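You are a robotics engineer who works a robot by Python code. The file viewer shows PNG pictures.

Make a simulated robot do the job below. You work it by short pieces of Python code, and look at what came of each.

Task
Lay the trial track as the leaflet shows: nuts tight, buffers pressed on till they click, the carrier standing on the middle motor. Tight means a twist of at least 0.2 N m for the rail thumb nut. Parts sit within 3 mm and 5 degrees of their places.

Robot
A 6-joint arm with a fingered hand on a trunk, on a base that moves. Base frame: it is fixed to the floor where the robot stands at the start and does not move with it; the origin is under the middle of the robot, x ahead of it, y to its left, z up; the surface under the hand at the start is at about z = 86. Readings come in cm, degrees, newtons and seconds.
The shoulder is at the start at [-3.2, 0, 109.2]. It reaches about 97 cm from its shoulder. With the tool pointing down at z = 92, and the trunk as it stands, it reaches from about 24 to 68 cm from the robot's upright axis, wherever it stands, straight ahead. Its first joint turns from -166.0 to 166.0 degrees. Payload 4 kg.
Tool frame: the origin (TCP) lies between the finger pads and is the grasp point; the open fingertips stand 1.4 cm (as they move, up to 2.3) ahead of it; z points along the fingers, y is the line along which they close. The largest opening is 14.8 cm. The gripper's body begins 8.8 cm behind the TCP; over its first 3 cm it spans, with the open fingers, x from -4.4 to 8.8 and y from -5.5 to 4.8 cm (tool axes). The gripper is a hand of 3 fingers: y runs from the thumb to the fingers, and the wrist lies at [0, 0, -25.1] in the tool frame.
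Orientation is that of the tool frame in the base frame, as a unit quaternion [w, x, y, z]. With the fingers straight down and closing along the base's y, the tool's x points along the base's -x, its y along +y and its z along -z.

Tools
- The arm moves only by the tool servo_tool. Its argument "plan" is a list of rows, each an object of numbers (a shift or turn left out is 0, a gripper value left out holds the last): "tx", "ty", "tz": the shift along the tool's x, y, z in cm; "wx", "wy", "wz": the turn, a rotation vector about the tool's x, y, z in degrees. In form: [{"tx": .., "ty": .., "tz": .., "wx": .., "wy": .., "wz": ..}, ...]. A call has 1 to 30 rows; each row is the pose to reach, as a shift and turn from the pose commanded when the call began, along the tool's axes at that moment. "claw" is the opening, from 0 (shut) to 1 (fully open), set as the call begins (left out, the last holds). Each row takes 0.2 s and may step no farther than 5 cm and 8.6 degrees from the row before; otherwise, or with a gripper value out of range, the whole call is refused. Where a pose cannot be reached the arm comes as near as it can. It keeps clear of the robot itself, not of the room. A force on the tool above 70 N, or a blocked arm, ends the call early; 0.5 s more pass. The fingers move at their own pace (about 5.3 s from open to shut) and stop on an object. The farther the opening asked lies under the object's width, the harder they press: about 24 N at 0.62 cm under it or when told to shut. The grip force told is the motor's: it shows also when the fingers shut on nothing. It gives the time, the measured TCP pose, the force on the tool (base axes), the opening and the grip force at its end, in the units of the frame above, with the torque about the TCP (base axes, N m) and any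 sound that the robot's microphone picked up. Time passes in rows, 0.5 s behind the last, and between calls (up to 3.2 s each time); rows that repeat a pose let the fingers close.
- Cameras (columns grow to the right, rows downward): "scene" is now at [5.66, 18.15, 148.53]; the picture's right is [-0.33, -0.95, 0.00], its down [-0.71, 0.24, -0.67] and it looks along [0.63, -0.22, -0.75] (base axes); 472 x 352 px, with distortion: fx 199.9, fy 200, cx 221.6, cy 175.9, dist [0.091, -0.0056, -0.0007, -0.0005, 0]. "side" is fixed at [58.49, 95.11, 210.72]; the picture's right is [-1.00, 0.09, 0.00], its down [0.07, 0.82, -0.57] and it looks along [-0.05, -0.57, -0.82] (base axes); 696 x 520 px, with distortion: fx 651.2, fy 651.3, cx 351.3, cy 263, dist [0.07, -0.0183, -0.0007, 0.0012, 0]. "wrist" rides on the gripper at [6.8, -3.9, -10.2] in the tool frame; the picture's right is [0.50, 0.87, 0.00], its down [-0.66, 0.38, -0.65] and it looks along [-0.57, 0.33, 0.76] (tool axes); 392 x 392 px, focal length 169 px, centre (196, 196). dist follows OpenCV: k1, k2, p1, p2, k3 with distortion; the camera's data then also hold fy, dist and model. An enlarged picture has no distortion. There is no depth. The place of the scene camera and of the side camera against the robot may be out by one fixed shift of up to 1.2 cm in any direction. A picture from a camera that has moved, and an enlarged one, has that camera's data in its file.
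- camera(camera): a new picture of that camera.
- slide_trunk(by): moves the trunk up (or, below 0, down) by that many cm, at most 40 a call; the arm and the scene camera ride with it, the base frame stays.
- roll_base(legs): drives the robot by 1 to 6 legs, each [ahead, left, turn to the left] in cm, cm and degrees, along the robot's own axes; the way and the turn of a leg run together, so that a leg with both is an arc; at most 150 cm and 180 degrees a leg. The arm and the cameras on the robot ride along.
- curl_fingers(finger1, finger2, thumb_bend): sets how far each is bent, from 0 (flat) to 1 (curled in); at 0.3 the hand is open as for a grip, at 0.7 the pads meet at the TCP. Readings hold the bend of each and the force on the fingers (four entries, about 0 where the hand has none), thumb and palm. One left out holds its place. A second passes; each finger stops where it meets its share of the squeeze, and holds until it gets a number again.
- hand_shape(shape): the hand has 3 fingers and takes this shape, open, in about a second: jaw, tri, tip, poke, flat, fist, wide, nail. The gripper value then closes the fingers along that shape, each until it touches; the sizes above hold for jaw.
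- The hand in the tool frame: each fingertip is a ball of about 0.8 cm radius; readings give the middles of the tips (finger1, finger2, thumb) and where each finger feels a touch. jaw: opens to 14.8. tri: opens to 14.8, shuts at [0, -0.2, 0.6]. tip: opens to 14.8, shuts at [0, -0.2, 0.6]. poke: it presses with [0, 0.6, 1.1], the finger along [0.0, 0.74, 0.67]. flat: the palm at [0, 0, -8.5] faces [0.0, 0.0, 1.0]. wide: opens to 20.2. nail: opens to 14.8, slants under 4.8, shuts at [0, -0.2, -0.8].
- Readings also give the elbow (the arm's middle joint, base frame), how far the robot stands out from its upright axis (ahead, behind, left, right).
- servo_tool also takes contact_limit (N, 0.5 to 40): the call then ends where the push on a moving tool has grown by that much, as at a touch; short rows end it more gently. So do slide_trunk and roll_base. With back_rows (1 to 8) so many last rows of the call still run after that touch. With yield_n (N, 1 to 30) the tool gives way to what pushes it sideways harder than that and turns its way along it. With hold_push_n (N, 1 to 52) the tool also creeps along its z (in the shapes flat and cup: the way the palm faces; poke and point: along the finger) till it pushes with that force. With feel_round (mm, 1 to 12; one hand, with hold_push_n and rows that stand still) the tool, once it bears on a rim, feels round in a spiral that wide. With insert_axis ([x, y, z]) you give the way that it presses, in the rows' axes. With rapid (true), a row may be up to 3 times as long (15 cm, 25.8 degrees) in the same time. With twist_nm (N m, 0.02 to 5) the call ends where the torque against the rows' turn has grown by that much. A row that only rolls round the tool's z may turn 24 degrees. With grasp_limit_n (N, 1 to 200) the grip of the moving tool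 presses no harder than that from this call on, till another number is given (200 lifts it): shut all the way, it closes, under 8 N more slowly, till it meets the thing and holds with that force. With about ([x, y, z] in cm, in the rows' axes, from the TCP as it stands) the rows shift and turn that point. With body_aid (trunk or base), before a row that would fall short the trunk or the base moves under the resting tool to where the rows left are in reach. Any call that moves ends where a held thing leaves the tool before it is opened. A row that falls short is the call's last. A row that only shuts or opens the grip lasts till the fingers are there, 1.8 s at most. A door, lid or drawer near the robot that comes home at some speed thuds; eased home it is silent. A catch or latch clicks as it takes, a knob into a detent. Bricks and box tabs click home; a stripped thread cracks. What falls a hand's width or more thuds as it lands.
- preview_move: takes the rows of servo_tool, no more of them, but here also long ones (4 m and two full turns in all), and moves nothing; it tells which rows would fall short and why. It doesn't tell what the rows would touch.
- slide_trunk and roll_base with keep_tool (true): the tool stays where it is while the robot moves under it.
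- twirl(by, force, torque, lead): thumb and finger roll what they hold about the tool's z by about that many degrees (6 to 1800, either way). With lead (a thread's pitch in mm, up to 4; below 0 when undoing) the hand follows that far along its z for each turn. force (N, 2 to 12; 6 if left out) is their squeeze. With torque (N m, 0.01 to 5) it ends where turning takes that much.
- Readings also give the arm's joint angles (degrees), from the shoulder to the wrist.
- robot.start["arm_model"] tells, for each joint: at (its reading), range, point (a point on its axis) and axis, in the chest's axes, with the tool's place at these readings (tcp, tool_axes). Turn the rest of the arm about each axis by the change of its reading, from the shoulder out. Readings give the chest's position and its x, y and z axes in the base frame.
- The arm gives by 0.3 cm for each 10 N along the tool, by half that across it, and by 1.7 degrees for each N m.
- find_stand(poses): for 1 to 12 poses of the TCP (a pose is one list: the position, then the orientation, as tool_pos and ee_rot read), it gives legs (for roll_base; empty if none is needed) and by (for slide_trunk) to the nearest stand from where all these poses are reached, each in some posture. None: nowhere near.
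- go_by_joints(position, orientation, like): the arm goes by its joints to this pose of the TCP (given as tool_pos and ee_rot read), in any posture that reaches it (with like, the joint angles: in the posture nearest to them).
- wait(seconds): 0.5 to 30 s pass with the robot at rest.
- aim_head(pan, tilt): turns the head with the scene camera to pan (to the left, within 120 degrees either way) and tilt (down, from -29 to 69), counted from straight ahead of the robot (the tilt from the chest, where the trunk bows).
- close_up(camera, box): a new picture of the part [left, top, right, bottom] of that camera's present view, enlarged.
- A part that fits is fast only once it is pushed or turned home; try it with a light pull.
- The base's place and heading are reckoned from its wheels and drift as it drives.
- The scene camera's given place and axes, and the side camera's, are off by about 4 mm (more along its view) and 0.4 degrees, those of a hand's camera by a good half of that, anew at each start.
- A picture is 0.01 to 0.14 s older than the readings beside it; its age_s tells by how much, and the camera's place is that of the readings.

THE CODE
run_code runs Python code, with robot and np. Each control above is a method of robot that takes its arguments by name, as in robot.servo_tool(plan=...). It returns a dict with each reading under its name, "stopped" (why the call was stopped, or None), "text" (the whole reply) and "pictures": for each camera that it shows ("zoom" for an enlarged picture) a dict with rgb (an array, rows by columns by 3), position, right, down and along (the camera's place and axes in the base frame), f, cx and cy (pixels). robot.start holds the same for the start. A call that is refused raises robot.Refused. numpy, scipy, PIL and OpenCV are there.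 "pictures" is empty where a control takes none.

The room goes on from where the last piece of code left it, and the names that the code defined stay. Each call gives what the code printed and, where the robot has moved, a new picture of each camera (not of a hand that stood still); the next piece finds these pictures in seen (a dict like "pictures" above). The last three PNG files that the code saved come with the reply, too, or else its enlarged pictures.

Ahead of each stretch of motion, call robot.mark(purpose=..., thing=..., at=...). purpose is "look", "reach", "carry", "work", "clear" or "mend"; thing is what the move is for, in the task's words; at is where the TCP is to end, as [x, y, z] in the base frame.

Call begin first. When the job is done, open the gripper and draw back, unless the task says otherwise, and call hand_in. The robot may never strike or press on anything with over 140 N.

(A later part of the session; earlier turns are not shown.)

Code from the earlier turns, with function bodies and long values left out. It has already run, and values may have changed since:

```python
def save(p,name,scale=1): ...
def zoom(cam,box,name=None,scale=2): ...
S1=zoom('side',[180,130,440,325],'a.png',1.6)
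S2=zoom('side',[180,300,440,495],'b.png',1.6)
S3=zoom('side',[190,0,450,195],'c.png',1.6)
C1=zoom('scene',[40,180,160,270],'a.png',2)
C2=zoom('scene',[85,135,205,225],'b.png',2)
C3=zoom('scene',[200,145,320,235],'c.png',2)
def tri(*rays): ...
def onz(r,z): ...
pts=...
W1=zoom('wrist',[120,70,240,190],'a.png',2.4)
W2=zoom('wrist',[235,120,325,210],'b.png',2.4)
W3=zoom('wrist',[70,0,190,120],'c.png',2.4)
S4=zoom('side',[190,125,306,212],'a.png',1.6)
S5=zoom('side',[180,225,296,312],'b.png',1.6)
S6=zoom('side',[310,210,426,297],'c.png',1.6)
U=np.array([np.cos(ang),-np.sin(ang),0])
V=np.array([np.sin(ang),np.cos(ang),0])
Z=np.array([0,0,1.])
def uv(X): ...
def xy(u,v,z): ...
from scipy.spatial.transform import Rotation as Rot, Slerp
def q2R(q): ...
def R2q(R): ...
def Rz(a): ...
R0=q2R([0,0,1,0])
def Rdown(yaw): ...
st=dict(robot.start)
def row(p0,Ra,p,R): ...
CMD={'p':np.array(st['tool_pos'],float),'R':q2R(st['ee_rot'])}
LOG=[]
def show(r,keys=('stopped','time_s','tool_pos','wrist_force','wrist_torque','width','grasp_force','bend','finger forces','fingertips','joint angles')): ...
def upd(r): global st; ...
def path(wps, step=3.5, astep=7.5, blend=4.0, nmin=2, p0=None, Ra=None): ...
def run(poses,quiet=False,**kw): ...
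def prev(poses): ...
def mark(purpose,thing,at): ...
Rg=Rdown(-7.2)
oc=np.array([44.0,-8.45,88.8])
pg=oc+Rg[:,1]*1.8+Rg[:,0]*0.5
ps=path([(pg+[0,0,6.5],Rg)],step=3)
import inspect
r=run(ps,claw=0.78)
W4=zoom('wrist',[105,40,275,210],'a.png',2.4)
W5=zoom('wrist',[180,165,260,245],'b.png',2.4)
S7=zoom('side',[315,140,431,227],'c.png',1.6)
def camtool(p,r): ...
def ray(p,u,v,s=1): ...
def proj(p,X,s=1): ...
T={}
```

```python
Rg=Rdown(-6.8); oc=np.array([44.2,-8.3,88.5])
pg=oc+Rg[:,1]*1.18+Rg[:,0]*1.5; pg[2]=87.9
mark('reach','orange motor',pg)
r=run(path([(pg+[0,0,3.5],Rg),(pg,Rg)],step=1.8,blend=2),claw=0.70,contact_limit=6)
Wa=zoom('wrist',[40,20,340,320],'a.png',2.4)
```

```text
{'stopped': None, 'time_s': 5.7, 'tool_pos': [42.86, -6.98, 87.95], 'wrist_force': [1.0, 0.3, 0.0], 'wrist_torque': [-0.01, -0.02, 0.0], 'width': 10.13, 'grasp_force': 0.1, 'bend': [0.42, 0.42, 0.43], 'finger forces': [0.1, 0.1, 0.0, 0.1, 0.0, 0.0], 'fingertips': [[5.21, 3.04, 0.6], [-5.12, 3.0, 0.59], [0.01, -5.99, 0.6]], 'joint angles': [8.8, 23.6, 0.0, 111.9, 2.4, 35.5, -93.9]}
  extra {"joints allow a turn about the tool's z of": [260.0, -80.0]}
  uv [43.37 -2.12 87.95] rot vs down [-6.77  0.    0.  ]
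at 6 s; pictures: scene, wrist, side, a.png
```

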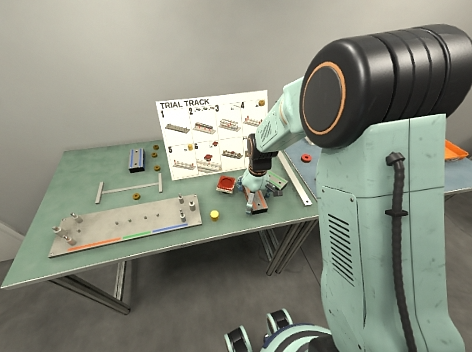

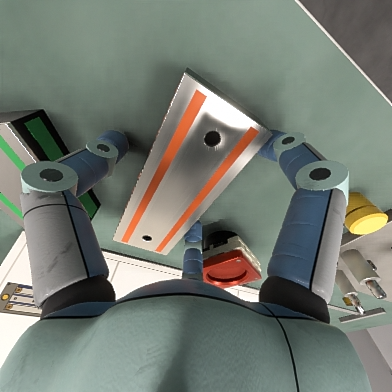

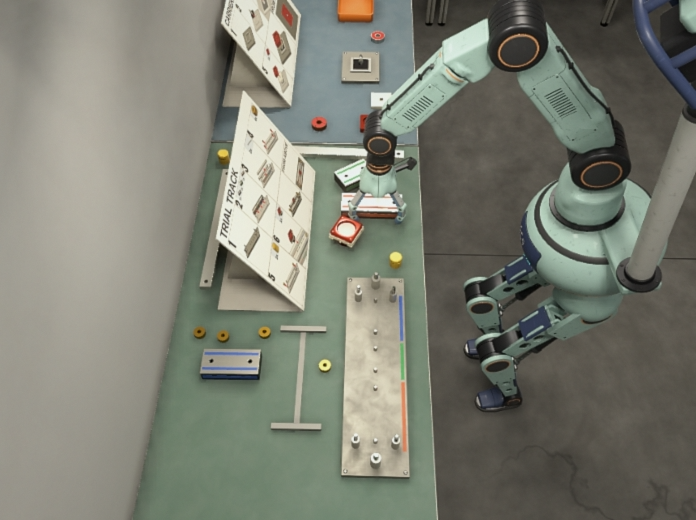

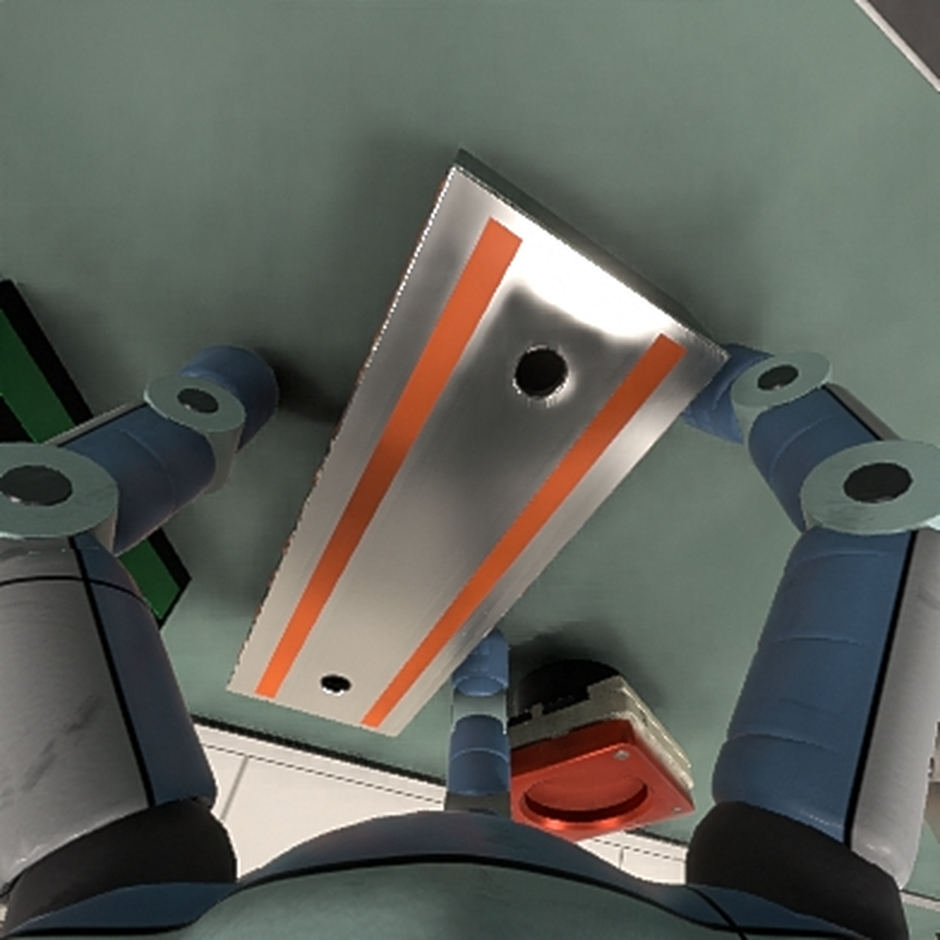

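```python
from scipy.optimize import least_squares
obs={'h1':[(W1,512,597),(W4,298,791),(Wa,335,684)],'h2':[(W1,770,253),(W4,558,296),(Wa,540,371)],
'c1':[(W1,734,95),(W4,458,38),(Wa,455,165)],'c2':[(W1,907,258),(W4,776,274),(Wa,728,356)],'c3':[(W1,552,697),(W4,377,890),(Wa,397,737)],'c4':[(W1,395,593),(W4,151,800),(Wa,226,688)],
's1':[(W1,753,131),(W4,498,96),(Wa,491,217)],'s2':[(W1,771,149),(W4,535,123),(Wa,523,238)],'s3':[(W1,861,232),(W4,695,241),(Wa,662,333)],'s4':[(W1,877,247),(W4,725,264),(Wa,686,349)],
's5':[(W1,422,604),(W4,189,809),(Wa,255,692)],'s6':[(W1,439,615),(W4,213,818),(Wa,273,698)],'s7':[(W1,520,669),(W4,328,864),(Wa,360,723)],'s8':[(W1,536,680),(W4,350,873),(Wa,377,727)],
'k2':[(W1,800,707),(W5,570,415),(Wa,621,755)],'k3':[(W1,854,826),(W5,750,659),(Wa,680,809)]}
def corr(p,w,t=(0,0,0)):
    M=np.array([p['right'],p['down'],p['along']]).T
    M2=M@Rot.from_rotvec(w,degrees=True).as_matrix()
    q=dict(p); q['right'],q['down'],q['along']=M2.T; q['position']=p['position']+M@np.array(t); return q
def f(w,out=False):
    e=[];X={}
    for k,v in obs.items():
        x,_=tri(*[ray(corr(p,w),a,b,2.4) for p,a,b in v]);X[k]=x
        for p,a,b in v: e+=list(proj(corr(p,w),x,2.4)-[a,b])
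    return X if out else np.array(e)
s=least_squares(f,[0,0,0]); print(s.x,np.std(s.fun),np.std(f([0,0,0]))); X=f(s.x,True)
for k in X: print(k,X[k])
print(np.linalg.norm(X['h1']-X['h2']),camtool(Wa,st)[0])
mark('reach','orange motor',pg)
r=run([(pg,Rg)]*2,claw=0.0)
print(r['text'])
```

```text
[ 0.21 -1.97  3.87] 0.8261667168830762 4.168922469053271
h1 [49.52 -9.67 88.39]
h2 [38.77 -7.51 88.31]
c1 [36.34 -9.89 88.22]
c2 [37.4  -4.43 88.41]
c3 [51.91 -7.29 88.38]
c4 [ 50.86 -12.74  88.29]
s1 [36.75 -9.18 88.45]
s2 [36.88 -8.59 88.24]
s3 [37.41 -5.81 88.48]
s4 [37.52 -5.25 88.45]
s5 [ 50.87 -11.91  88.26]
s6 [ 50.94 -11.36  88.31]
s7 [51.48 -8.57 88.35]
s8 [51.63 -8.   88.31]
k2 [48.4  -0.98 89.84]
k3 [51.23  2.78 89.83]
10.960720255048054 [ 6.97 -3.71 -9.94]
{'stopped': None, 'time_s': 9.0, 'tool_pos': [42.85, -6.93, 87.94], 'wrist_force': [-0.6, 2.5, 0.1], 'wrist_torque': [-0.01, 0.02, 0.07], 'width': 6.16, 'grasp_force': 24.2, 'bend': [0.61, 0.59, 0.5], 'finger forces': [17.3, 14.7, 0.0, 0.0, 30.4, 0.0], 'fingertips': [[1.92, 2.14, 0.24], [-2.21, 2.15, 0.22], [-0.01, -4.51, 0.61]], 'joint angles': [8.7, 23.6, 0.0, 112.0, 2.2, 35.5, -93.7]}
  extra {'mean force': [-0.17, 1.14, -0.03], 'touch': [[1.84, 1.65, 0.32], [-2.18, 1.61, 0.28], [0.08, -4.02, 0.64]], "joints allow a turn about the tool's z of": [260.0, -80.0]}
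  uv [43.36 -2.07 87.94] rot vs down [-6.77 -0.11  0.01]
time_s: 9.0
tool_pos: [42.85, -6.93, 87.94]
ee_rot: [0.0, 0.059, 0.998, -0.001]
wrist_force: [-0.6, 2.5, 0.1]
mean force: [-0.17, 1.14, -0.03]
wrist_torque: [-0.01, 0.02, 0.07]
width: 6.16
grasp_force: 24.2
shape: jaw
bend: [0.61, 0.59, 0.5]
finger forces: [17.3, 14.7, 0.0, 0.0, 30.4, 0.0]
fingertips: [[1.92, 2.14, 0.24], [-2.21, 2.15, 0.22], [-0.01, -4.51, 0.61]]
touch: [[1.84, 1.65, 0.32], [-2.18, 1.61, 0.28], [0.08, -4.02, 0.64]]
joint angles: [8.7, 23.6, 0.0, 112.0, 2.2, 35.5, -93.7]
elbow: [19.96, -2.78, 138.69]
joints allow a turn about the tool's z of: [260.0, -80.0]
trunk travel left (down, up): [-24.4, 7.3]
robot x, y, heading: [-0.08, 0.19, 0.1]
stands out: [49.6, 29.5, 35.5, 26.0]
chest position: [-6.19, 0.04, 109.71]
chest axes: [[0.9874, 0.0, -0.158], [0.0, 1.0, -0.0002], [0.158, 0.0002, 0.9874]]
head pan, tilt: [-19.0, 48.2]
at 9 s; pictures: scene, wrist, side
```

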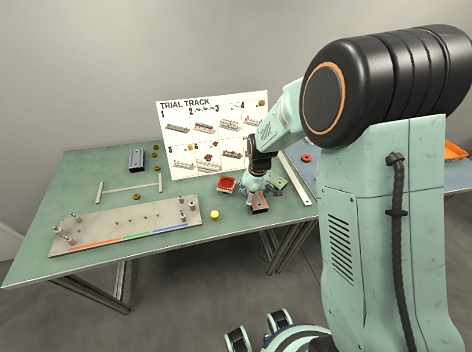

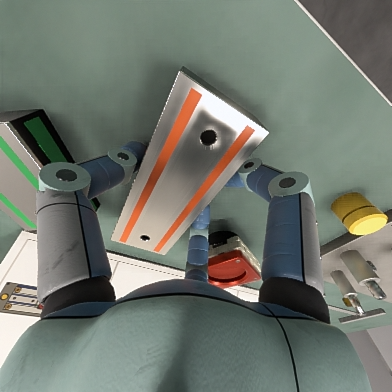

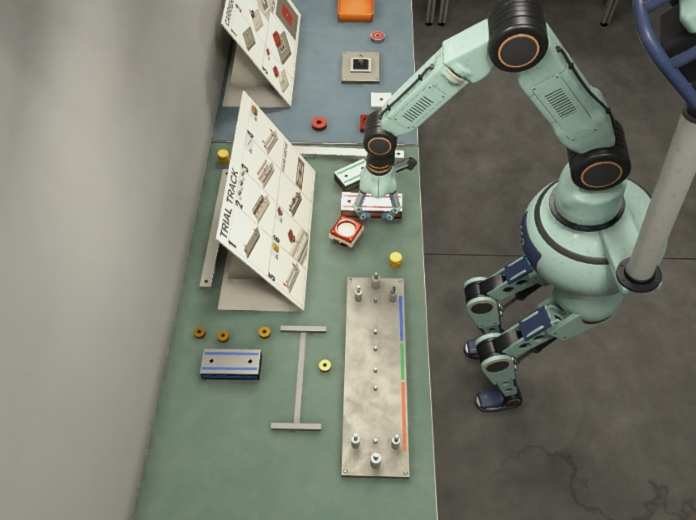

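```python
for p,r_,c in [(W1,robot.start,None),(W2,robot.start,None),(W3,robot.start,None),(W4,LOG[0],ps[-1]),(W5,LOG[0],ps[-1]),(Wa,LOG[1],(pg,Rg))]:
    p['tp']=np.array(r_['tool_pos']);p['tR']=q2R(r_['ee_rot']);p['cp']=p['tp'] if c is None else c[0];p['cR']=p['tR'] if c is None else c[1]
def zoom(cam,box,name=None,scale=None):
    r=robot.close_up(camera=cam,box=[int(round(b)) for b in box])
    z=r['pictures']['zoom']; z['cam']=cam
    z['tp']=np.array(st['tool_pos']);z['tR']=q2R(st['ee_rot']);z['cp']=CMD['p'].copy();z['cR']=CMD['R'].copy()
    z['s']=scale or {'wrist':2.4,'side':1.6,'scene':2}[cam]
    if name: save(z,name,z['s'])
    return z
Rp=Rdown(83.55)
po=np.array([49.13,45.22,96.0])+1.5*Rp[:,0]+1.25*Rp[:,1]
mark('carry','orange motor',[po[0],po[1],88.7])
ps=path([(pg+[0,0,9.5],Rg),(po+[-1,-10,2],Rdown(70)),(po,Rp)],step=3.8,blend=4)
print(len(ps),prev(ps))
r=run(ps)
Wb=zoom('wrist',[40,20,340,320],'a.png')
Sb=zoom('side',[318,370,434,457],'b.png')
```

```text
18 every row is in reach
{'stopped': None, 'time_s': 13.1, 'tool_pos': [47.79, 43.95, 95.89], 'wrist_force': [-1.1, 0.0, -6.8], 'wrist_torque': [-0.1, 0.13, 0.02], 'width': 6.3, 'grasp_force': 23.9, 'bend': [0.62, 0.59, 0.48], 'finger forces': [17.6, 15.1, 0.1, 0.0, 32.8, 0.1], 'fingertips': [[1.89, 1.64, 0.3], [-2.46, 1.69, 0.43], [0.0, -4.84, 0.62]], 'joint angles': [-42.2, 49.0, 0.0, 50.6, -6.2, 74.0, -130.1]}
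  extra {'touch': [[1.86, 1.2, 0.32], [-2.47, 1.22, 0.35], [-0.02, -4.33, 0.65]], "joints allow a turn about the tool's z of": [300.0, -40.0]}
  uv [42.55 49.04 95.89] rot vs down [83.68 -0.14  0.33]
at 13 s; pictures: scene, wrist, side, a.png, b.png
```

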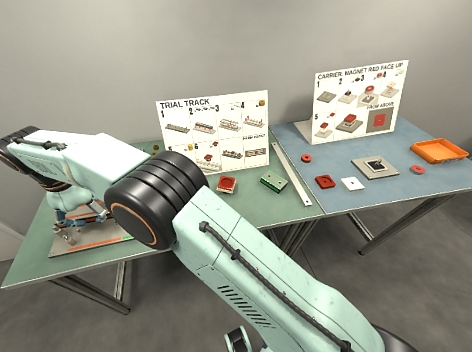

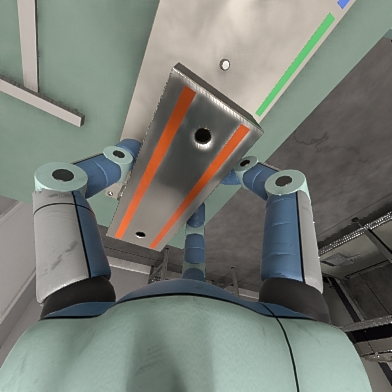

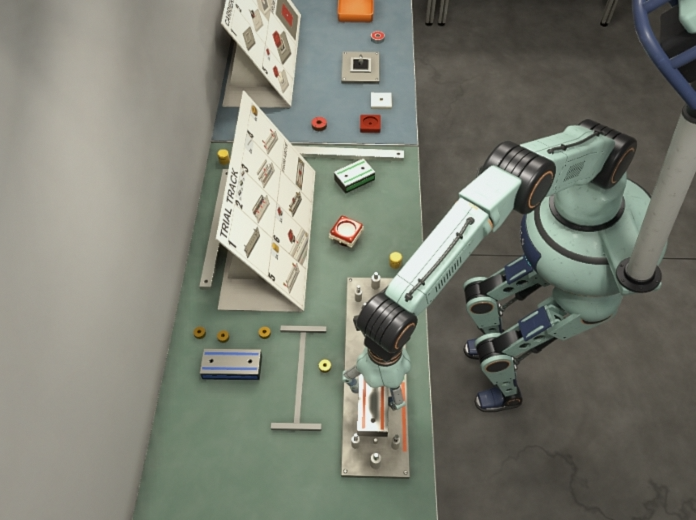

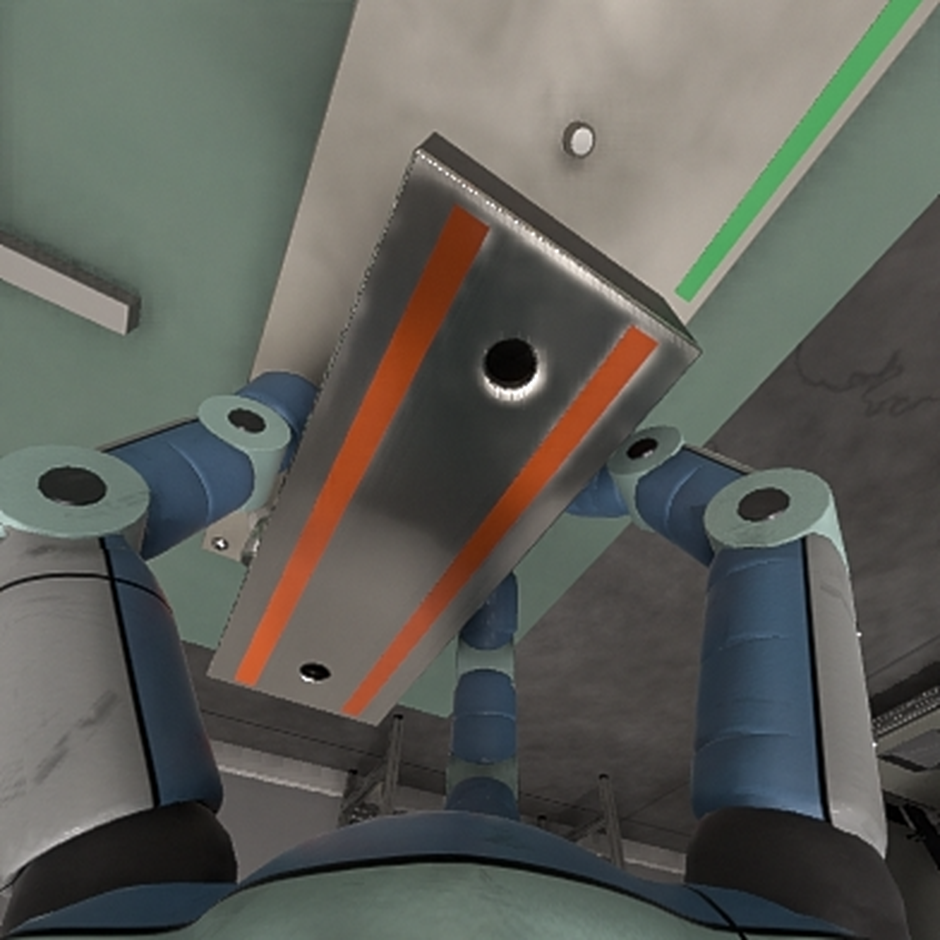

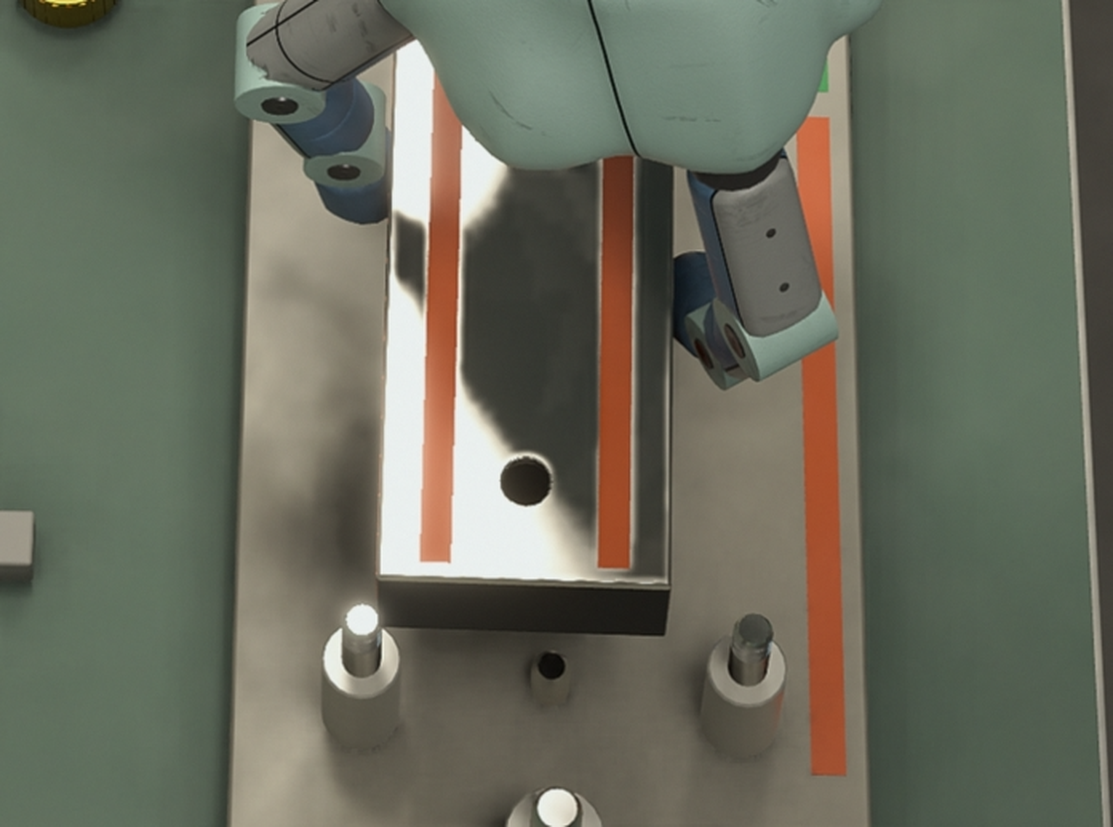

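```python
Sc=zoom('side',[318,265,434,352],'a.png')
Wc=zoom('wrist',[200,0,392,192],'b.png')
for nm,(p,a,b,z) in {'or1':(Sb,812,775,86.6),'or2':(Sb,846,775,86.6),'or3':(Sb,829,118,86.68),'gr':(Sb,828,92,86.68),
  'g1':(S2,944,339,86.68),'g2':(S2,958,339,86.68),'g3':(S2,941,185,86.72),'g4':(S2,955,185,86.72),'b1':(S2,941,174,86.72),'b2':(S2,954,174,86.72),'b3':(S6,851,815,86.78),'b4':(S6,881,816,86.78),
  'scr fR':(S6,390,661,86.95),'scr nR':(S6,864,670,86.95),'scr fL':(S2,706,725,86.75),'scr nL':(S2,962,731,86.75),'cfR':(S6,360,641,86.8),'cnR':(S6,895,650,86.8)}.items():
    print(nm,uv(onz(ray(p,a,b,1.6),z))-[44.03,40.37,0])
print(camtool(Wb,st), Sb['position'],Sb['right'].tolist(),S1['right'].tolist())
```

```text
or1 [-5.46 17.74 86.6 ]
or2 [-6.15 17.72 86.6 ]
or3 [-6.12  3.39 86.68]
gr [-6.11  2.78 86.68]
g1 [-5.41  2.77 86.68]
g2 [-6.09  2.75 86.68]
g3 [-5.42 -5.58 86.72]
g4 [-6.12 -5.59 86.72]
b1 [-5.43 -6.2  86.72]
b2 [-6.08 -6.21 86.72]
b3 [ -5.35 -17.54  86.78]
b4 [ -6.06 -17.53  86.78]
scr fR [  5.63 -21.52  86.95]
scr nR [ -5.72 -21.54  86.95]
scr fL [ 5.52 21.7  86.75]
scr nL [-5.85 21.69 86.75]
cfR [  6.37 -22.18  86.8 ]
cnR [ -6.49 -22.24  86.8 ]
(array([  6.68,  -3.86, -10.12]), array([[ 0.5 , -0.66, -0.57],
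       [ 0.87,  0.38,  0.33],
       [-0.  , -0.65,  0.76]])) [ 58.49  95.11 210.72] [-0.9961, 0.0877, 0.0] [-0.9961, 0.0877, 0.0]
at 13 s; pictures: a.png, b.png
```

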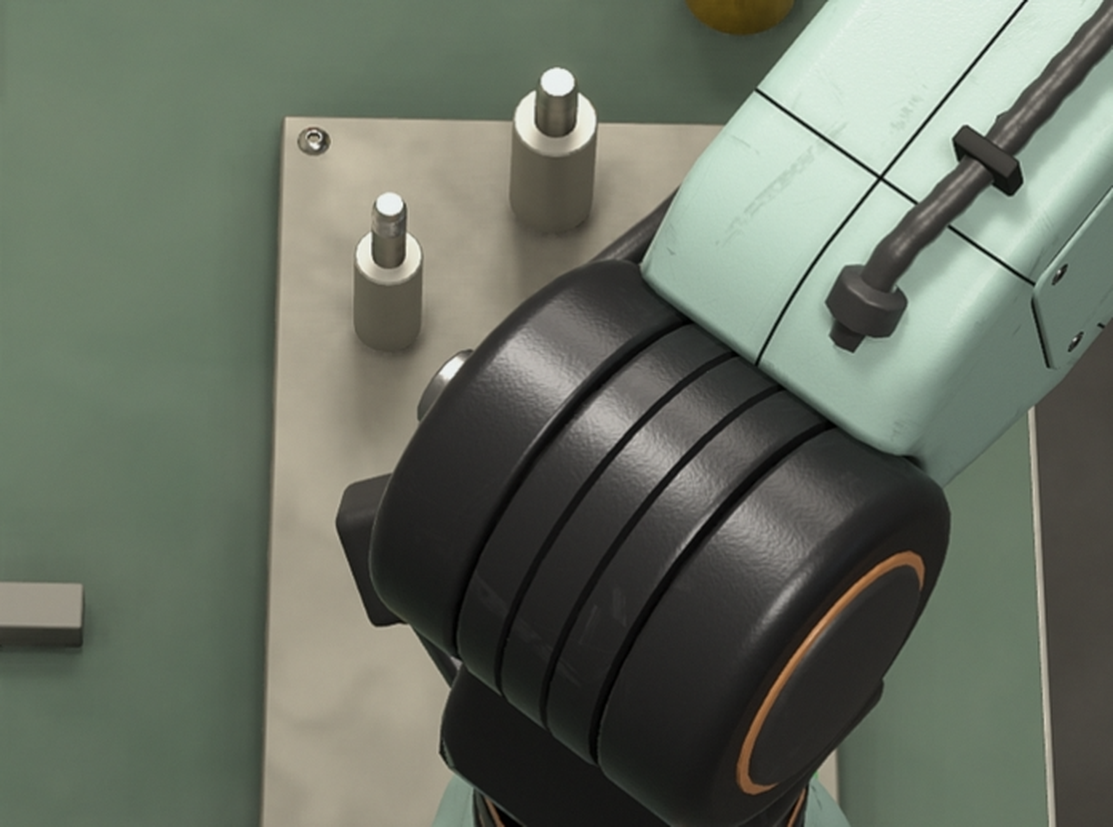

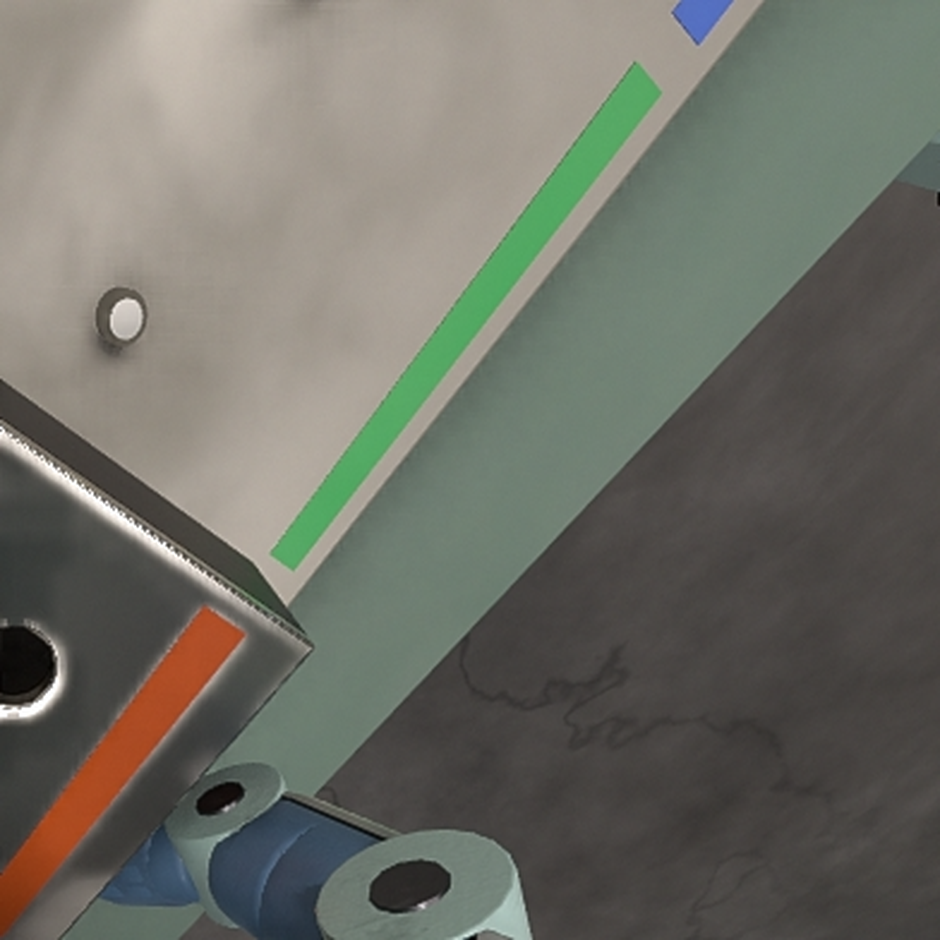

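```python
for p in (S1,S2,S3,S4,S5,S6,S7): p['cam']='side';p['s']=1.6
for p in (C1,C2,C3): p['cam']='scene';p['s']=2
for p in (W1,W2,W3,W4,W5,Wa): p['cam']='wrist';p['s']=2.4
RUV=np.array([U,V,Z]).T     # table axes in base frame
MC=camtool(W1,robot.start)[1]; u_,s_,v_=np.linalg.svd(MC); MC=u_@v_
PAR={}   # name -> [value, prior mean, prior sigma]
def par(n,v,sig,mean=None):
    v=np.atleast_1d(np.array(v,float)); PAR[n]=[v.copy(),v.copy() if mean is None else np.array(mean,float),np.ones(len(v))*np.array(sig,float)]
def rv(w): return Rot.from_rotvec(w,degrees=True).as_matrix()
par('wrist',[6.8,-3.9,-10.15,0,0,0],[.25,.25,.3,.25,.25,.25])
par('side',np.zeros(6),[.8,.8,.8,.4,.4,.4]); par('scene',np.zeros(6),[.8,.8,.8,.4,.4,.4])
par('stand0',np.zeros(3),1e-4); STAND='stand0'
OBS=[]; VIEWS={}
def campose(p,g):
    # true camera pose in the world (= base frame at the start)
    M=np.array([p['right'],p['down'],p['along']]).T; c=g(p['cam'])
    if p['cam']=='side': return p['position']+c[:3], M@rv(c[3:])
    s=g(p.get('stand','stand0')); Rs=Rz(s[2]); ts=np.array([s[0],s[1],0])
    if p['cam']=='scene':
        o,M=p['position']+c[:3], M@rv(c[3:])
        if 'view' in p: n=g(p['view']); o=o+n[:3]; M=M@rv(n[3:])
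    else:
        n=g(p['view']); R=p['tR']@rv(n[3:]); o=p['tp']+n[:3]+R@c[:3]; M=R@MC@rv(c[3:])
    return Rs@(o-PIV)+PIV+ts, Rs@M
PIV=np.array([48.,35,0])
def getv(n): return PAR[n][0]
def reg(p):
    if p['cam']=='wrist' and 'view' not in p:
        key=tuple(p['tp'])
        if key not in VIEWS: VIEWS[key]='view%d'%len(VIEWS); par(VIEWS[key],np.zeros(6),[.04]*3+[.08]*3)
        p['view']=VIEWS[key]
def fix(p):
    reg(p); o,M=campose(p,getv); q=dict(p); q['position']=o; q['right'],q['down'],q['along']=M.T; return q
def objpose(x):  # x: u,v,z, tilt about u, tilt about v, yaw (table frame)
    return RUV@x[:3], RUV@rv([x[3],x[4],0])@Rz(x[5])
def see(p,obj,d,sig=1.0):
    reg(p)
    for k,px in d.items(): OBS.append((p,obj,k,np.array(px,float),sig))
def local(obj,k,g):
    m=MODEL[obj][k]
    return m(g) if callable(m) else np.array(m,float)
def solve(free=None,verbose=True,only=None):
    free=list(PAR) if free is None else free
    O=[o for o in OBS if (only is None or only(o)) and (len(free)==len(PAR) or o[1] in free or o[0].get('view') in free or o[0].get('stand') in free)]
    idx={};n=0
    for k in free: idx[k]=slice(n,n+len(PAR[k][0])); n+=len(PAR[k][0])
    def res(x):
        g=lambda k:x[idx[k]] if k in idx else PAR[k][0]
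        cc={};oc={};e=[]
        for p,obj,k,px,sig in O:
            if id(p) not in cc: cc[id(p)]=campose(p,g)
            if obj not in oc: oc[obj]=objpose(g(obj))
            o,M=cc[id(p)];t,R=oc[obj]; d=M.T@(t+R@local(obj,k,g)-o)
            e+=[((p['cx']+p['f']*d[0]/d[2])*p['s']-.5-px[0])/sig,((p['cy']+p['f']*d[1]/d[2])*p['s']-.5-px[1])/sig]
        return np.r_[e,np.concatenate([(x[idx[k]]-PAR[k][1])/PAR[k][2] for k in free])]
    s=least_squares(res,np.concatenate([PAR[k][0] for k in free]),loss='soft_l1',f_scale=2.5,x_scale='jac',max_nfev=25)
    sd=np.sqrt(np.diag(np.linalg.inv(s.jac.T@s.jac)))
    for k in free: PAR[k][0]=s.x[idx[k]].copy(); SD[k]=sd[idx[k]]
    e=s.fun[:2*len(O)].reshape(-1,2)
    if verbose:
        print('rms',e.std(),'n',len(O))
        for o,r in zip(O,e):
            if np.abs(r).max()>3: print('  big',o[0]['cam'],o[0].get('view'),o[1],o[2],r)
SD={}
def pr(*ks):
    for k in ks: print(k,PAR[k][0],'+-',SD.get(k))
par('pd',[3.85,16.57,5.2,20.2,5.0,1.2,6.42,22.4,5.4,6.1,0.03,0.15],[.1,.1,.2,.1,.2,.1,.1,.1,.05,.05,.03,.1])
PL={}
for i,a in enumerate([-16,-8,-4,1,5,16]): PL['p%d'%(i+1)]=lambda g,a=a:np.array([0,a,g('pd')[5]])
for nm,sb,sa in [('fR',1,-1),('nR',-1,-1),('fL',1,1),('nL',-1,1)]:
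    PL['s'+nm]=lambda g,sb=sb,sa=sa:g('pd')[:3]*[sb,sa,1]
    PL['c'+nm]=lambda g,sb=sb,sa=sa:np.array([sb*g('pd')[6],sa*g('pd')[7],0])
    PL['w'+nm]=lambda g,sb=sb,sa=sa:np.array([sb*(g('pd')[6]-.7),sa*(g('pd')[7]-.7),g('pd')[11]])
PL['bR']=lambda g:np.array([0,-g('pd')[3],g('pd')[4]]);PL['bL']=lambda g:np.array([0,g('pd')[3],g('pd')[4]])
for nm,a in [('oL',17.7),('oR',3.3),('gL',2.7),('gR',-5.7),('blL',-6.3),('blR',-17.7)]:
    PL[nm+'i']=lambda g,a=a:np.array([-g('pd')[8],a,g('pd')[10]]);PL[nm+'o']=lambda g,a=a:np.array([-g('pd')[9],a,g('pd')[10]])
par('md',[1.93,2.8,1.7,1.4,2.0,0.02],[.05,.05,.05,.05,.05,.03])
def motor(h):
    M={'h1':[h,0,0],'h2':[-h,0,0]}
    for k,sx,sy in [('c1',-1,-1),('c2',-1,1),('c3',1,1),('c4',1,-1)]:
        M[k]=lambda g,sx=sx,sy=sy:np.array([sx*(h+g('md')[0]),sy*g('md')[1],0])
        M[k+'b']=lambda g,sx=sx,sy=sy:np.array([sx*(h+g('md')[0]),sy*g('md')[1],-g('mh')[0]])
    for i,(sx,sy,j) in enumerate([(-1,-1,4),(-1,-1,3),(-1,1,3),(-1,1,4),(1,-1,4),(1,-1,3),(1,1,3),(1,1,4)]):
        M['s%d'%(i+1)]=lambda g,sx=sx,sy=sy,j=j:np.array([sx*(h+g('md')[2]),sy*g('md')[j],g('md')[5]])
    return M
par('mh',[2.8],.2)
MODEL={'plate':PL}
def obj(n,model,x,sig=(3,3,3,.01,.01,10)): MODEL[n]=model; par(n,x,sig)
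def point(n,x,sig=3): obj(n,{'o':[0,0,0]},list(x)+[0,0,0],[sig]*3+[1e-3]*3)
obj('plate',PL,[43.7,40,86.5,0,0,0])
obj('or0',motor(5.5),[44.8,-3.3,88.5,0,0,0]); obj('gr0',motor(2.5),[49.2,-13,88.5,0,0,34]); obj('bl0',motor(4),[73.7,40.3,88.5,0,0,0])
obj('or1',motor(5.5),[44,50.5,96.5,0,0,90],[3,3,3,10,10,10])
for k,v in obs.items():
    if k[0]!='k':
        for p,a,b in v: see(p,'or0',{k:(a,b)})
see(S1,'or0',{'h1':(722,301),'h2':(912,307),'c4':(691,265),'c1':(946,272)}); see(C3,'or0',{'h1':(397,283),'h2':(468,464),'c4':(437,248),'c1':(540,491),'c2':(420,514),'c3':(334,266),'c2b':(416,545)})
see(S7,'or0',{'c4':(261,500),'c3':(252,664),'c2':(834,679),'c2b':(826,753),'s8':(264,641),'s4':(822,656)},1.5)
see(S1,'gr0',{'h1':(709,192),'h2':(779,160)}); see(C3,'gr0',{'h1':(548,240),'h2':(631,293)}); see(S7,'gr0',{'h1':(300,338),'c4':(186,302)},1.5)
see(W1,'gr0',{'h1':(224,449),'h2':(197,237),'s1':(100,152),'s2':(125,153),'s3':(248,160),'s4':(273,161),'s5':(159,508),'s6':(181,509),'s7':(284,514),'s8':(306,515)})
see(S2,'bl0',{'h1':(134,259),'h2':(299,261)}); see(C2,'bl0',{'h1':(395,130),'h2':(389,226)})
nm={'stud far R':'sfR','stud near R':'snR','bpost R':'bR','pin1':'p1','pin2':'p2','pin3':'p3','pin4':'p4','pin5':'p5','pin6':'p6','stud far L':'sfL','stud near L':'snL','bpost L':'bL','plate c nearL':'cnL','plate c farL':'cfL','plate c farR':'cfR'}
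for k,n in nm.items():
    for p,a,b,s in pts[k]: see(p,'plate',{n:(a,b)})
see(S6,'plate',{'bR':(633,605),'sfR':(466,727),'snR':(802,734),'cfR':(360,641),'cnR':(895,650),'blRi':(851,815),'blRo':(881,816),'wfR':(390,661),'wnR':(864,670)},1.5)
see(Sb,'plate',{'sfL':(362,619),'snL':(755,629),'p6':(551,664),'bL':(557,806),'oLi':(812,775),'oLo':(846,775),'oRo':(829,118),'gLo':(828,92)},1.5)
see(S2,'plate',{'gLi':(944,339),'gLo':(958,339),'gRi':(941,185),'gRo':(955,185),'blLi':(941,174),'blLo':(954,174),'wfL':(706,725),'wnL':(962,731)})
see(C1,'plate',{'oLi':(234,521),'oLo':(229,539),'oRi':(611,446),'oRo':(611,462),'gLi':(627,443),'gLo':(626,459),'gRi':(835,402),'gRo':(836,417),'blLi':(850,399),'blLo':(851,414)})
see(W2,'plate',{'bR':(471,681),'sfR':(429,852),'p1':(513,669),'cfR':(146,684),'cnR':(568,320),'wfR':(185,682),'wnR':(560,367)},1.5)
see(Wb,'plate',{'p4':(581,140),'gLi':(675,292),'gLo':(689,303),'wfL':(220,544)})
see(Wc,'plate',{'p4':(126,319),'gLi':(270,553),'gLo':(293,570),'gRi':(635,62),'gRo':(661,93),'blLi':(671,13),'blLo':(698,45)},1.5)
see(Wb,'or1',{'h1':(315,672),'h2':(511,364),'c1':(418,149),'c2':(702,350),'c3':(375,725),'c4':(206,676),'s1':(455,205),'s2':(490,228),'s3':(632,324),'s4':(658,341),'s5':(234,681),'s6':(252,686),'s7':(342,712),'s8':(358,717),'c1b':(435,131)})
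see(Sb,'or1',{'h1':(526,481),'c4':(378,574),'c3':(670,584),'s5':(420,561),'s6':(451,562),'s7':(598,567),'s8':(629,569),'c3b':(665,636)},1.5)
import time;t=time.time();solve();print(time.time()-t)
pr(*PAR)
```

```text
rms 0.6586296484156247 n 185
4.536383628845215
wrist [  7.    -3.61 -10.04  -0.06  -0.02   0.08] +- [0.09 0.07 0.27 0.08 0.12 0.13]
side [-0.47  0.2   0.14 -0.02 -0.04 -0.15] +- [0.27 0.17 0.32 0.08 0.11 0.14]
scene [-0.38 -0.04  0.58 -0.41 -0.12 -0.18] +- [0.14 0.11 0.29 0.13 0.13 0.12]
stand0 [ 0. -0. -0.] +- [0. 0. 0.]
pd [ 3.85 16.6   5.18 20.18  5.    1.18  6.41 22.41  5.32  6.01  0.04  0.17] +- [0.01 0.01 0.03 0.02 0.03 0.03 0.01 0.02 0.01 0.01 0.02 0.03]
md [1.92 2.77 1.65 1.41 1.99 0.05] +- [0.01 0.01 0.01 0.01 0.01 0.01]
mh [2.94] +- [0.05]
plate [43.46 40.55 86.62 -0.   -0.    0.26] +- [0.07 0.08 0.27 0.01 0.01 0.16]
or0 [44.68 -3.   88.45 -0.   -0.   -0.48] +- [0.08 0.09 0.27 0.01 0.01 0.16]
gr0 [ 49.13 -12.89  88.49   0.     0.    33.44] +- [0.11 0.1  0.27 0.01 0.01 0.19]
bl0 [73.48 40.9  88.52 -0.    0.    0.85] +- [0.08 0.16 0.28 0.01 0.01 0.41]
or1 [44.07 50.5  96.42 -1.57  0.01 89.41] +- [0.09 0.08 0.27 0.14 0.25 0.17]
view0 [ 0.02  0.05  0.   -0.04 -0.04  0.02] +- [0.03 0.04 0.03 0.07 0.07 0.05]
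view1 [ 0.01 -0.11  0.04  0.04 -0.02  0.03] +- [0.03 0.03 0.03 0.08 0.07 0.06]
view2 [-0.03  0.04 -0.1  -0.    0.04 -0.02] +- [0.03 0.03 0.03 0.08 0.07 0.06]
view3 [ 0.   -0.01  0.03  0.    0.01 -0.02] +- [0.04 0.04 0.03 0.07 0.07 0.06]
at 13 s; pictures: none, as the robot has not moved
```

```python
def plate_pose(b,a,z,yaw=0):
    t,R=objpose(getv('plate')); return t+R@np.array([b,a,z]), R@Rz(yaw)
def w2r(X,R=None):
    s=getv(STAND); Rs=Rz(s[2]); Y=Rs.T@(np.array(X,float)-PIV-[s[0],s[1],0])+PIV
    return Y if R is None else (Y,Rs.T@R)
def r2w(X,R=None):
    s=getv(STAND); Rs=Rz(s[2]); Y=Rs@(np.array(X,float)-PIV)+PIV+[s[0],s[1],0]
    return Y if R is None else (Y,Rs@R)
def goal(held,target):
    # commanded tool pose that takes the held thing (fitted pose) to target pose (world)
    t,R=w2r(*objpose(getv(held))); t2,R2=w2r(*target); D=R2@R.T
    return t2+D@(CMD['p']-t), D@CMD['R']
gp,gR=goal('or1',plate_pose(0,10.5,2.95,90)); print(gp,uv(gp),Rot.from_matrix(gR@R0.T).as_euler('zxy',degrees=True))
mark('carry','orange motor',gp)
r=run(path([(gp+[0,0,5.8],gR),(gp+[0,0,1.7],gR)],step=1.2,blend=0.6),contact_limit=5)
Wd=zoom('wrist',[40,0,340,300],'a.png')
Sd=zoom('side',[318,385,434,472],'b.png')
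```

```text
[47.15 44.47 89.11] [41.86 49.49 89.11] [84.4   1.56 -0.16]
{'stopped': None, 'time_s': 15.9, 'tool_pos': [47.17, 44.62, 90.72], 'wrist_force': [1.1, 0.4, -7.3], 'wrist_torque': [-0.06, 0.12, 0.03], 'width': 6.3, 'grasp_force': 24.0, 'bend': [0.62, 0.59, 0.48], 'finger forces': [17.6, 15.1, 0.0, 0.0, 32.7, 0.0], 'fingertips': [[1.89, 1.64, 0.3], [-2.46, 1.69, 0.43], [0.0, -4.84, 0.62]], 'joint angles': [-42.1, 50.7, 0.0, 56.1, -5.7, 65.6, -130.2]}
  extra {'touch': [[1.89, 1.26, 0.33], [-2.4, 1.25, 0.41], [-0.01, -4.39, 0.59]], "joints allow a turn about the tool's z of": [300.0, -40.0]}
  uv [41.86 49.64 90.72] rot vs down [84.16  1.3  -0.07]
at 16 s; pictures: scene, wrist, side, a.png, b.png
```

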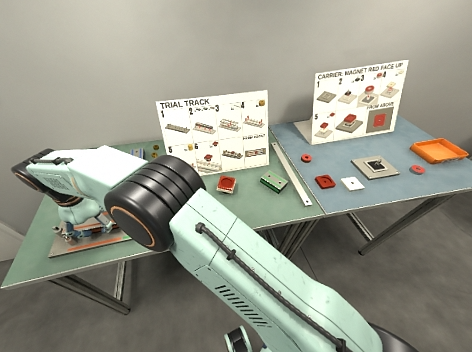

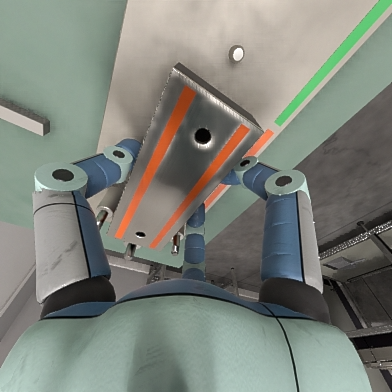

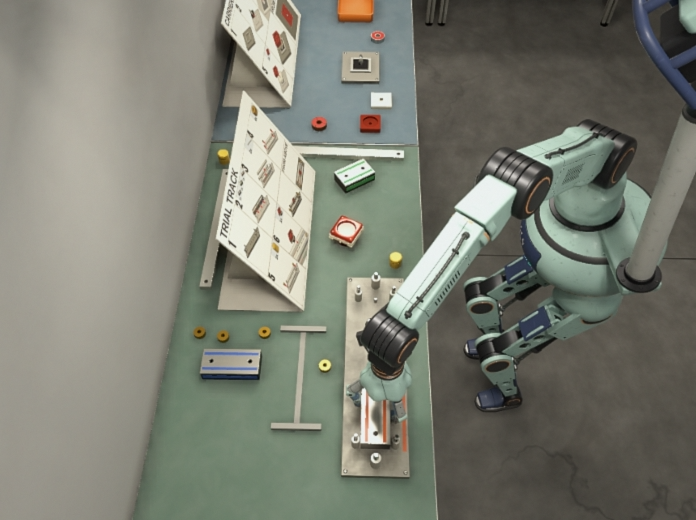

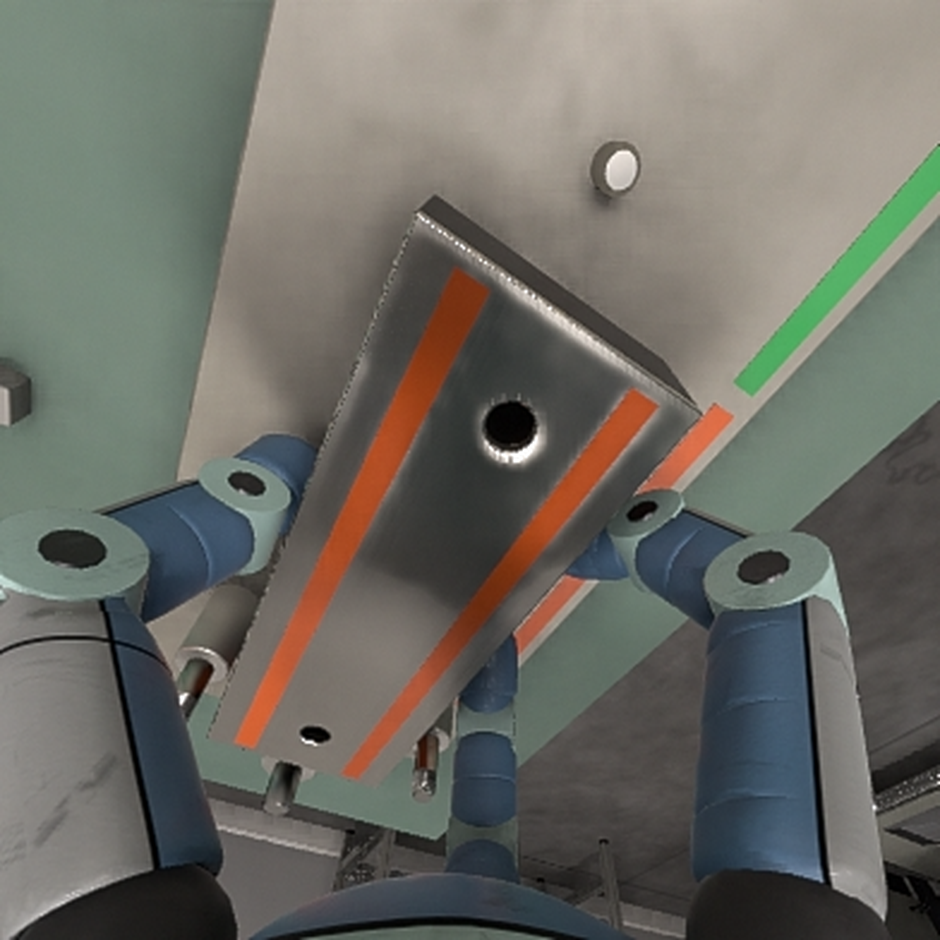

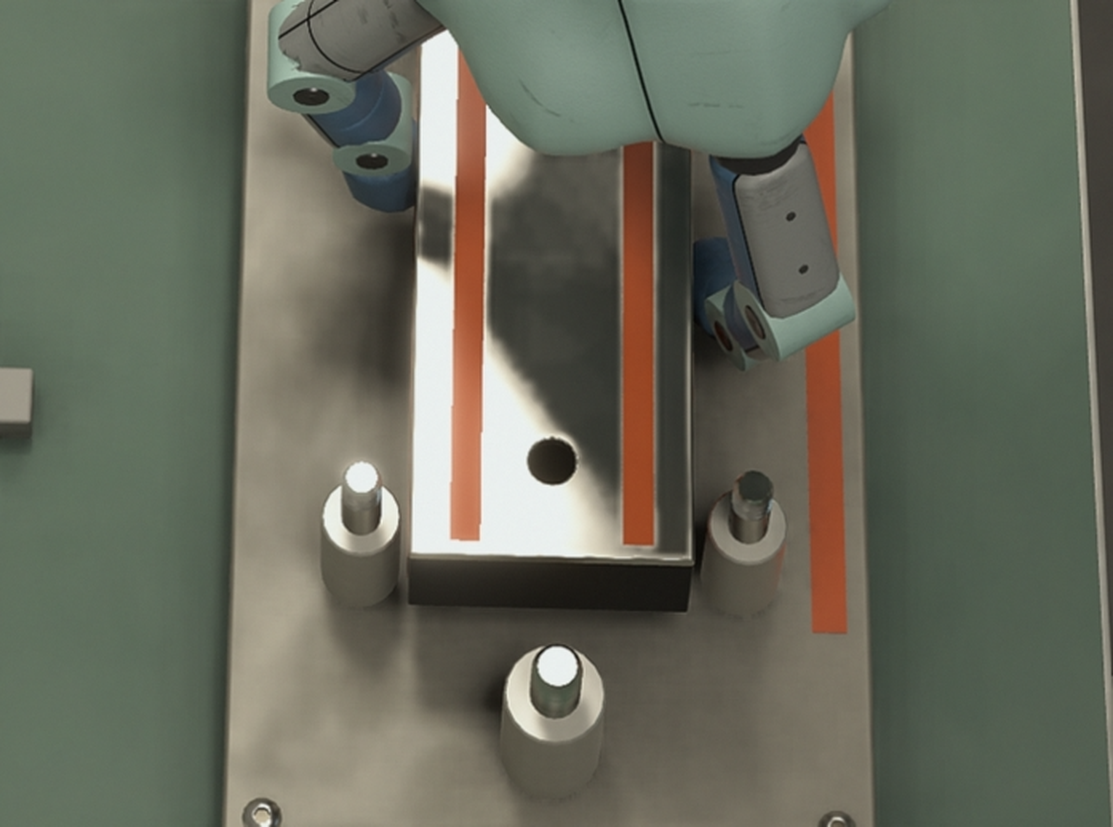

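```python
obj('or2',motor(5.5),[43.4,51,91.3,0,0,90],[3,3,3,10,10,10])
see(Wd,'plate',{'p4':(620,170),'gLi':(734,382),'gLo':(753,396),'oRi':(715,403),'oRo':(734,416),'snL':(423,795),'bL':(277,808)})
see(Wd,'or2',{'h1':(315,735),'h2':(511,427),'c1':(418,212),'c2':(702,413),'c3':(375,788),'c4':(206,739),'s1':(455,267),'s2':(490,291),'s3':(632,387),'s4':(658,404),'s5':(234,743),'s6':(252,749),'s7':(342,775),'s8':(358,780)})
see(Sd,'or2',{'h1':(552,460),'c4':(410,553),'c3':(693,559),'s5':(450,539),'s6':(480,540),'s7':(623,544),'s8':(653,545),'c3b':(687,611),'c4b':(409,604)},1.5)
see(Sd,'plate',{'sfL':(362,476),'snL':(755,486),'bL':(557,664),'oLi':(812,632),'oLo':(847,633)},1.5)
solve()
def rel(n):
    t,R=objpose(getv('plate')); t2,R2=objpose(getv(n)); x=getv(n)
    return np.r_[R.T@(t2-t),x[3],x[4],x[5]-getv('plate')[5]]
pr('wrist','plate',Wd['view']); print(rel('or2'))
```

```text
rms 0.6516459444797188 n 220
  big scene None or0 c2 [ 3.01 -2.41]
wrist [  7.04  -3.63 -10.07  -0.09   0.01   0.09] +- [0.09 0.07 0.26 0.08 0.12 0.13]
plate [43.41 40.55 86.67 -0.   -0.    0.28] +- [0.06 0.08 0.26 0.01 0.01 0.16]
view4 [ 0.05 -0.05 -0.01 -0.01 -0.   -0.01] +- [0.03 0.03 0.03 0.08 0.07 0.06]
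[ 0.06 10.47  4.63  0.02  0.12 89.64]
at 16 s; pictures: none, as the robot has not moved
```

```python
gp,gR=goal('or2',plate_pose(0,10.5,2.95,90))
mark('carry','orange motor',gp)
ps=[(gp+[0,0,z],gR) for z in (1.45,1.15,0.85,0.55,0.3,0.1,-0.1,-0.25,-0.35,-0.35)]
r=run(ps,contact_limit=10); print(gp)
We=zoom('wrist',[40,0,340,300],'a.png')
Se=zoom('side',[318,385,434,472],'b.png')
```

```text
{'stopped': None, 'time_s': 18.2, 'tool_pos': [47.16, 44.63, 89.01], 'wrist_force': [-0.7, -1.0, 1.4], 'wrist_torque': [-0.08, -0.01, 0.0], 'width': 6.34, 'grasp_force': 24.2, 'bend': [0.62, 0.59, 0.48], 'finger forces': [18.4, 14.9, 0.0, 0.0, 32.8, 0.0], 'fingertips': [[1.89, 1.64, 0.3], [-2.46, 1.69, 0.43], [0.0, -4.84, 0.62]], 'joint angles': [-42.0, 51.6, 0.0, 57.3, -5.6, 63.2, -130.6]}
  extra {'touch': [[1.98, 1.24, 0.32], [-2.33, 1.22, 0.51], [-0.05, -4.33, 0.52]], "joints allow a turn about the tool's z of": [300.0, -40.0]}
  uv [41.85 49.65 89.01] rot vs down [84.65  1.7  -0.16]
[47.11 44.5  89.14]
at 18 s; pictures: scene, wrist, side, a.png, b.png
```

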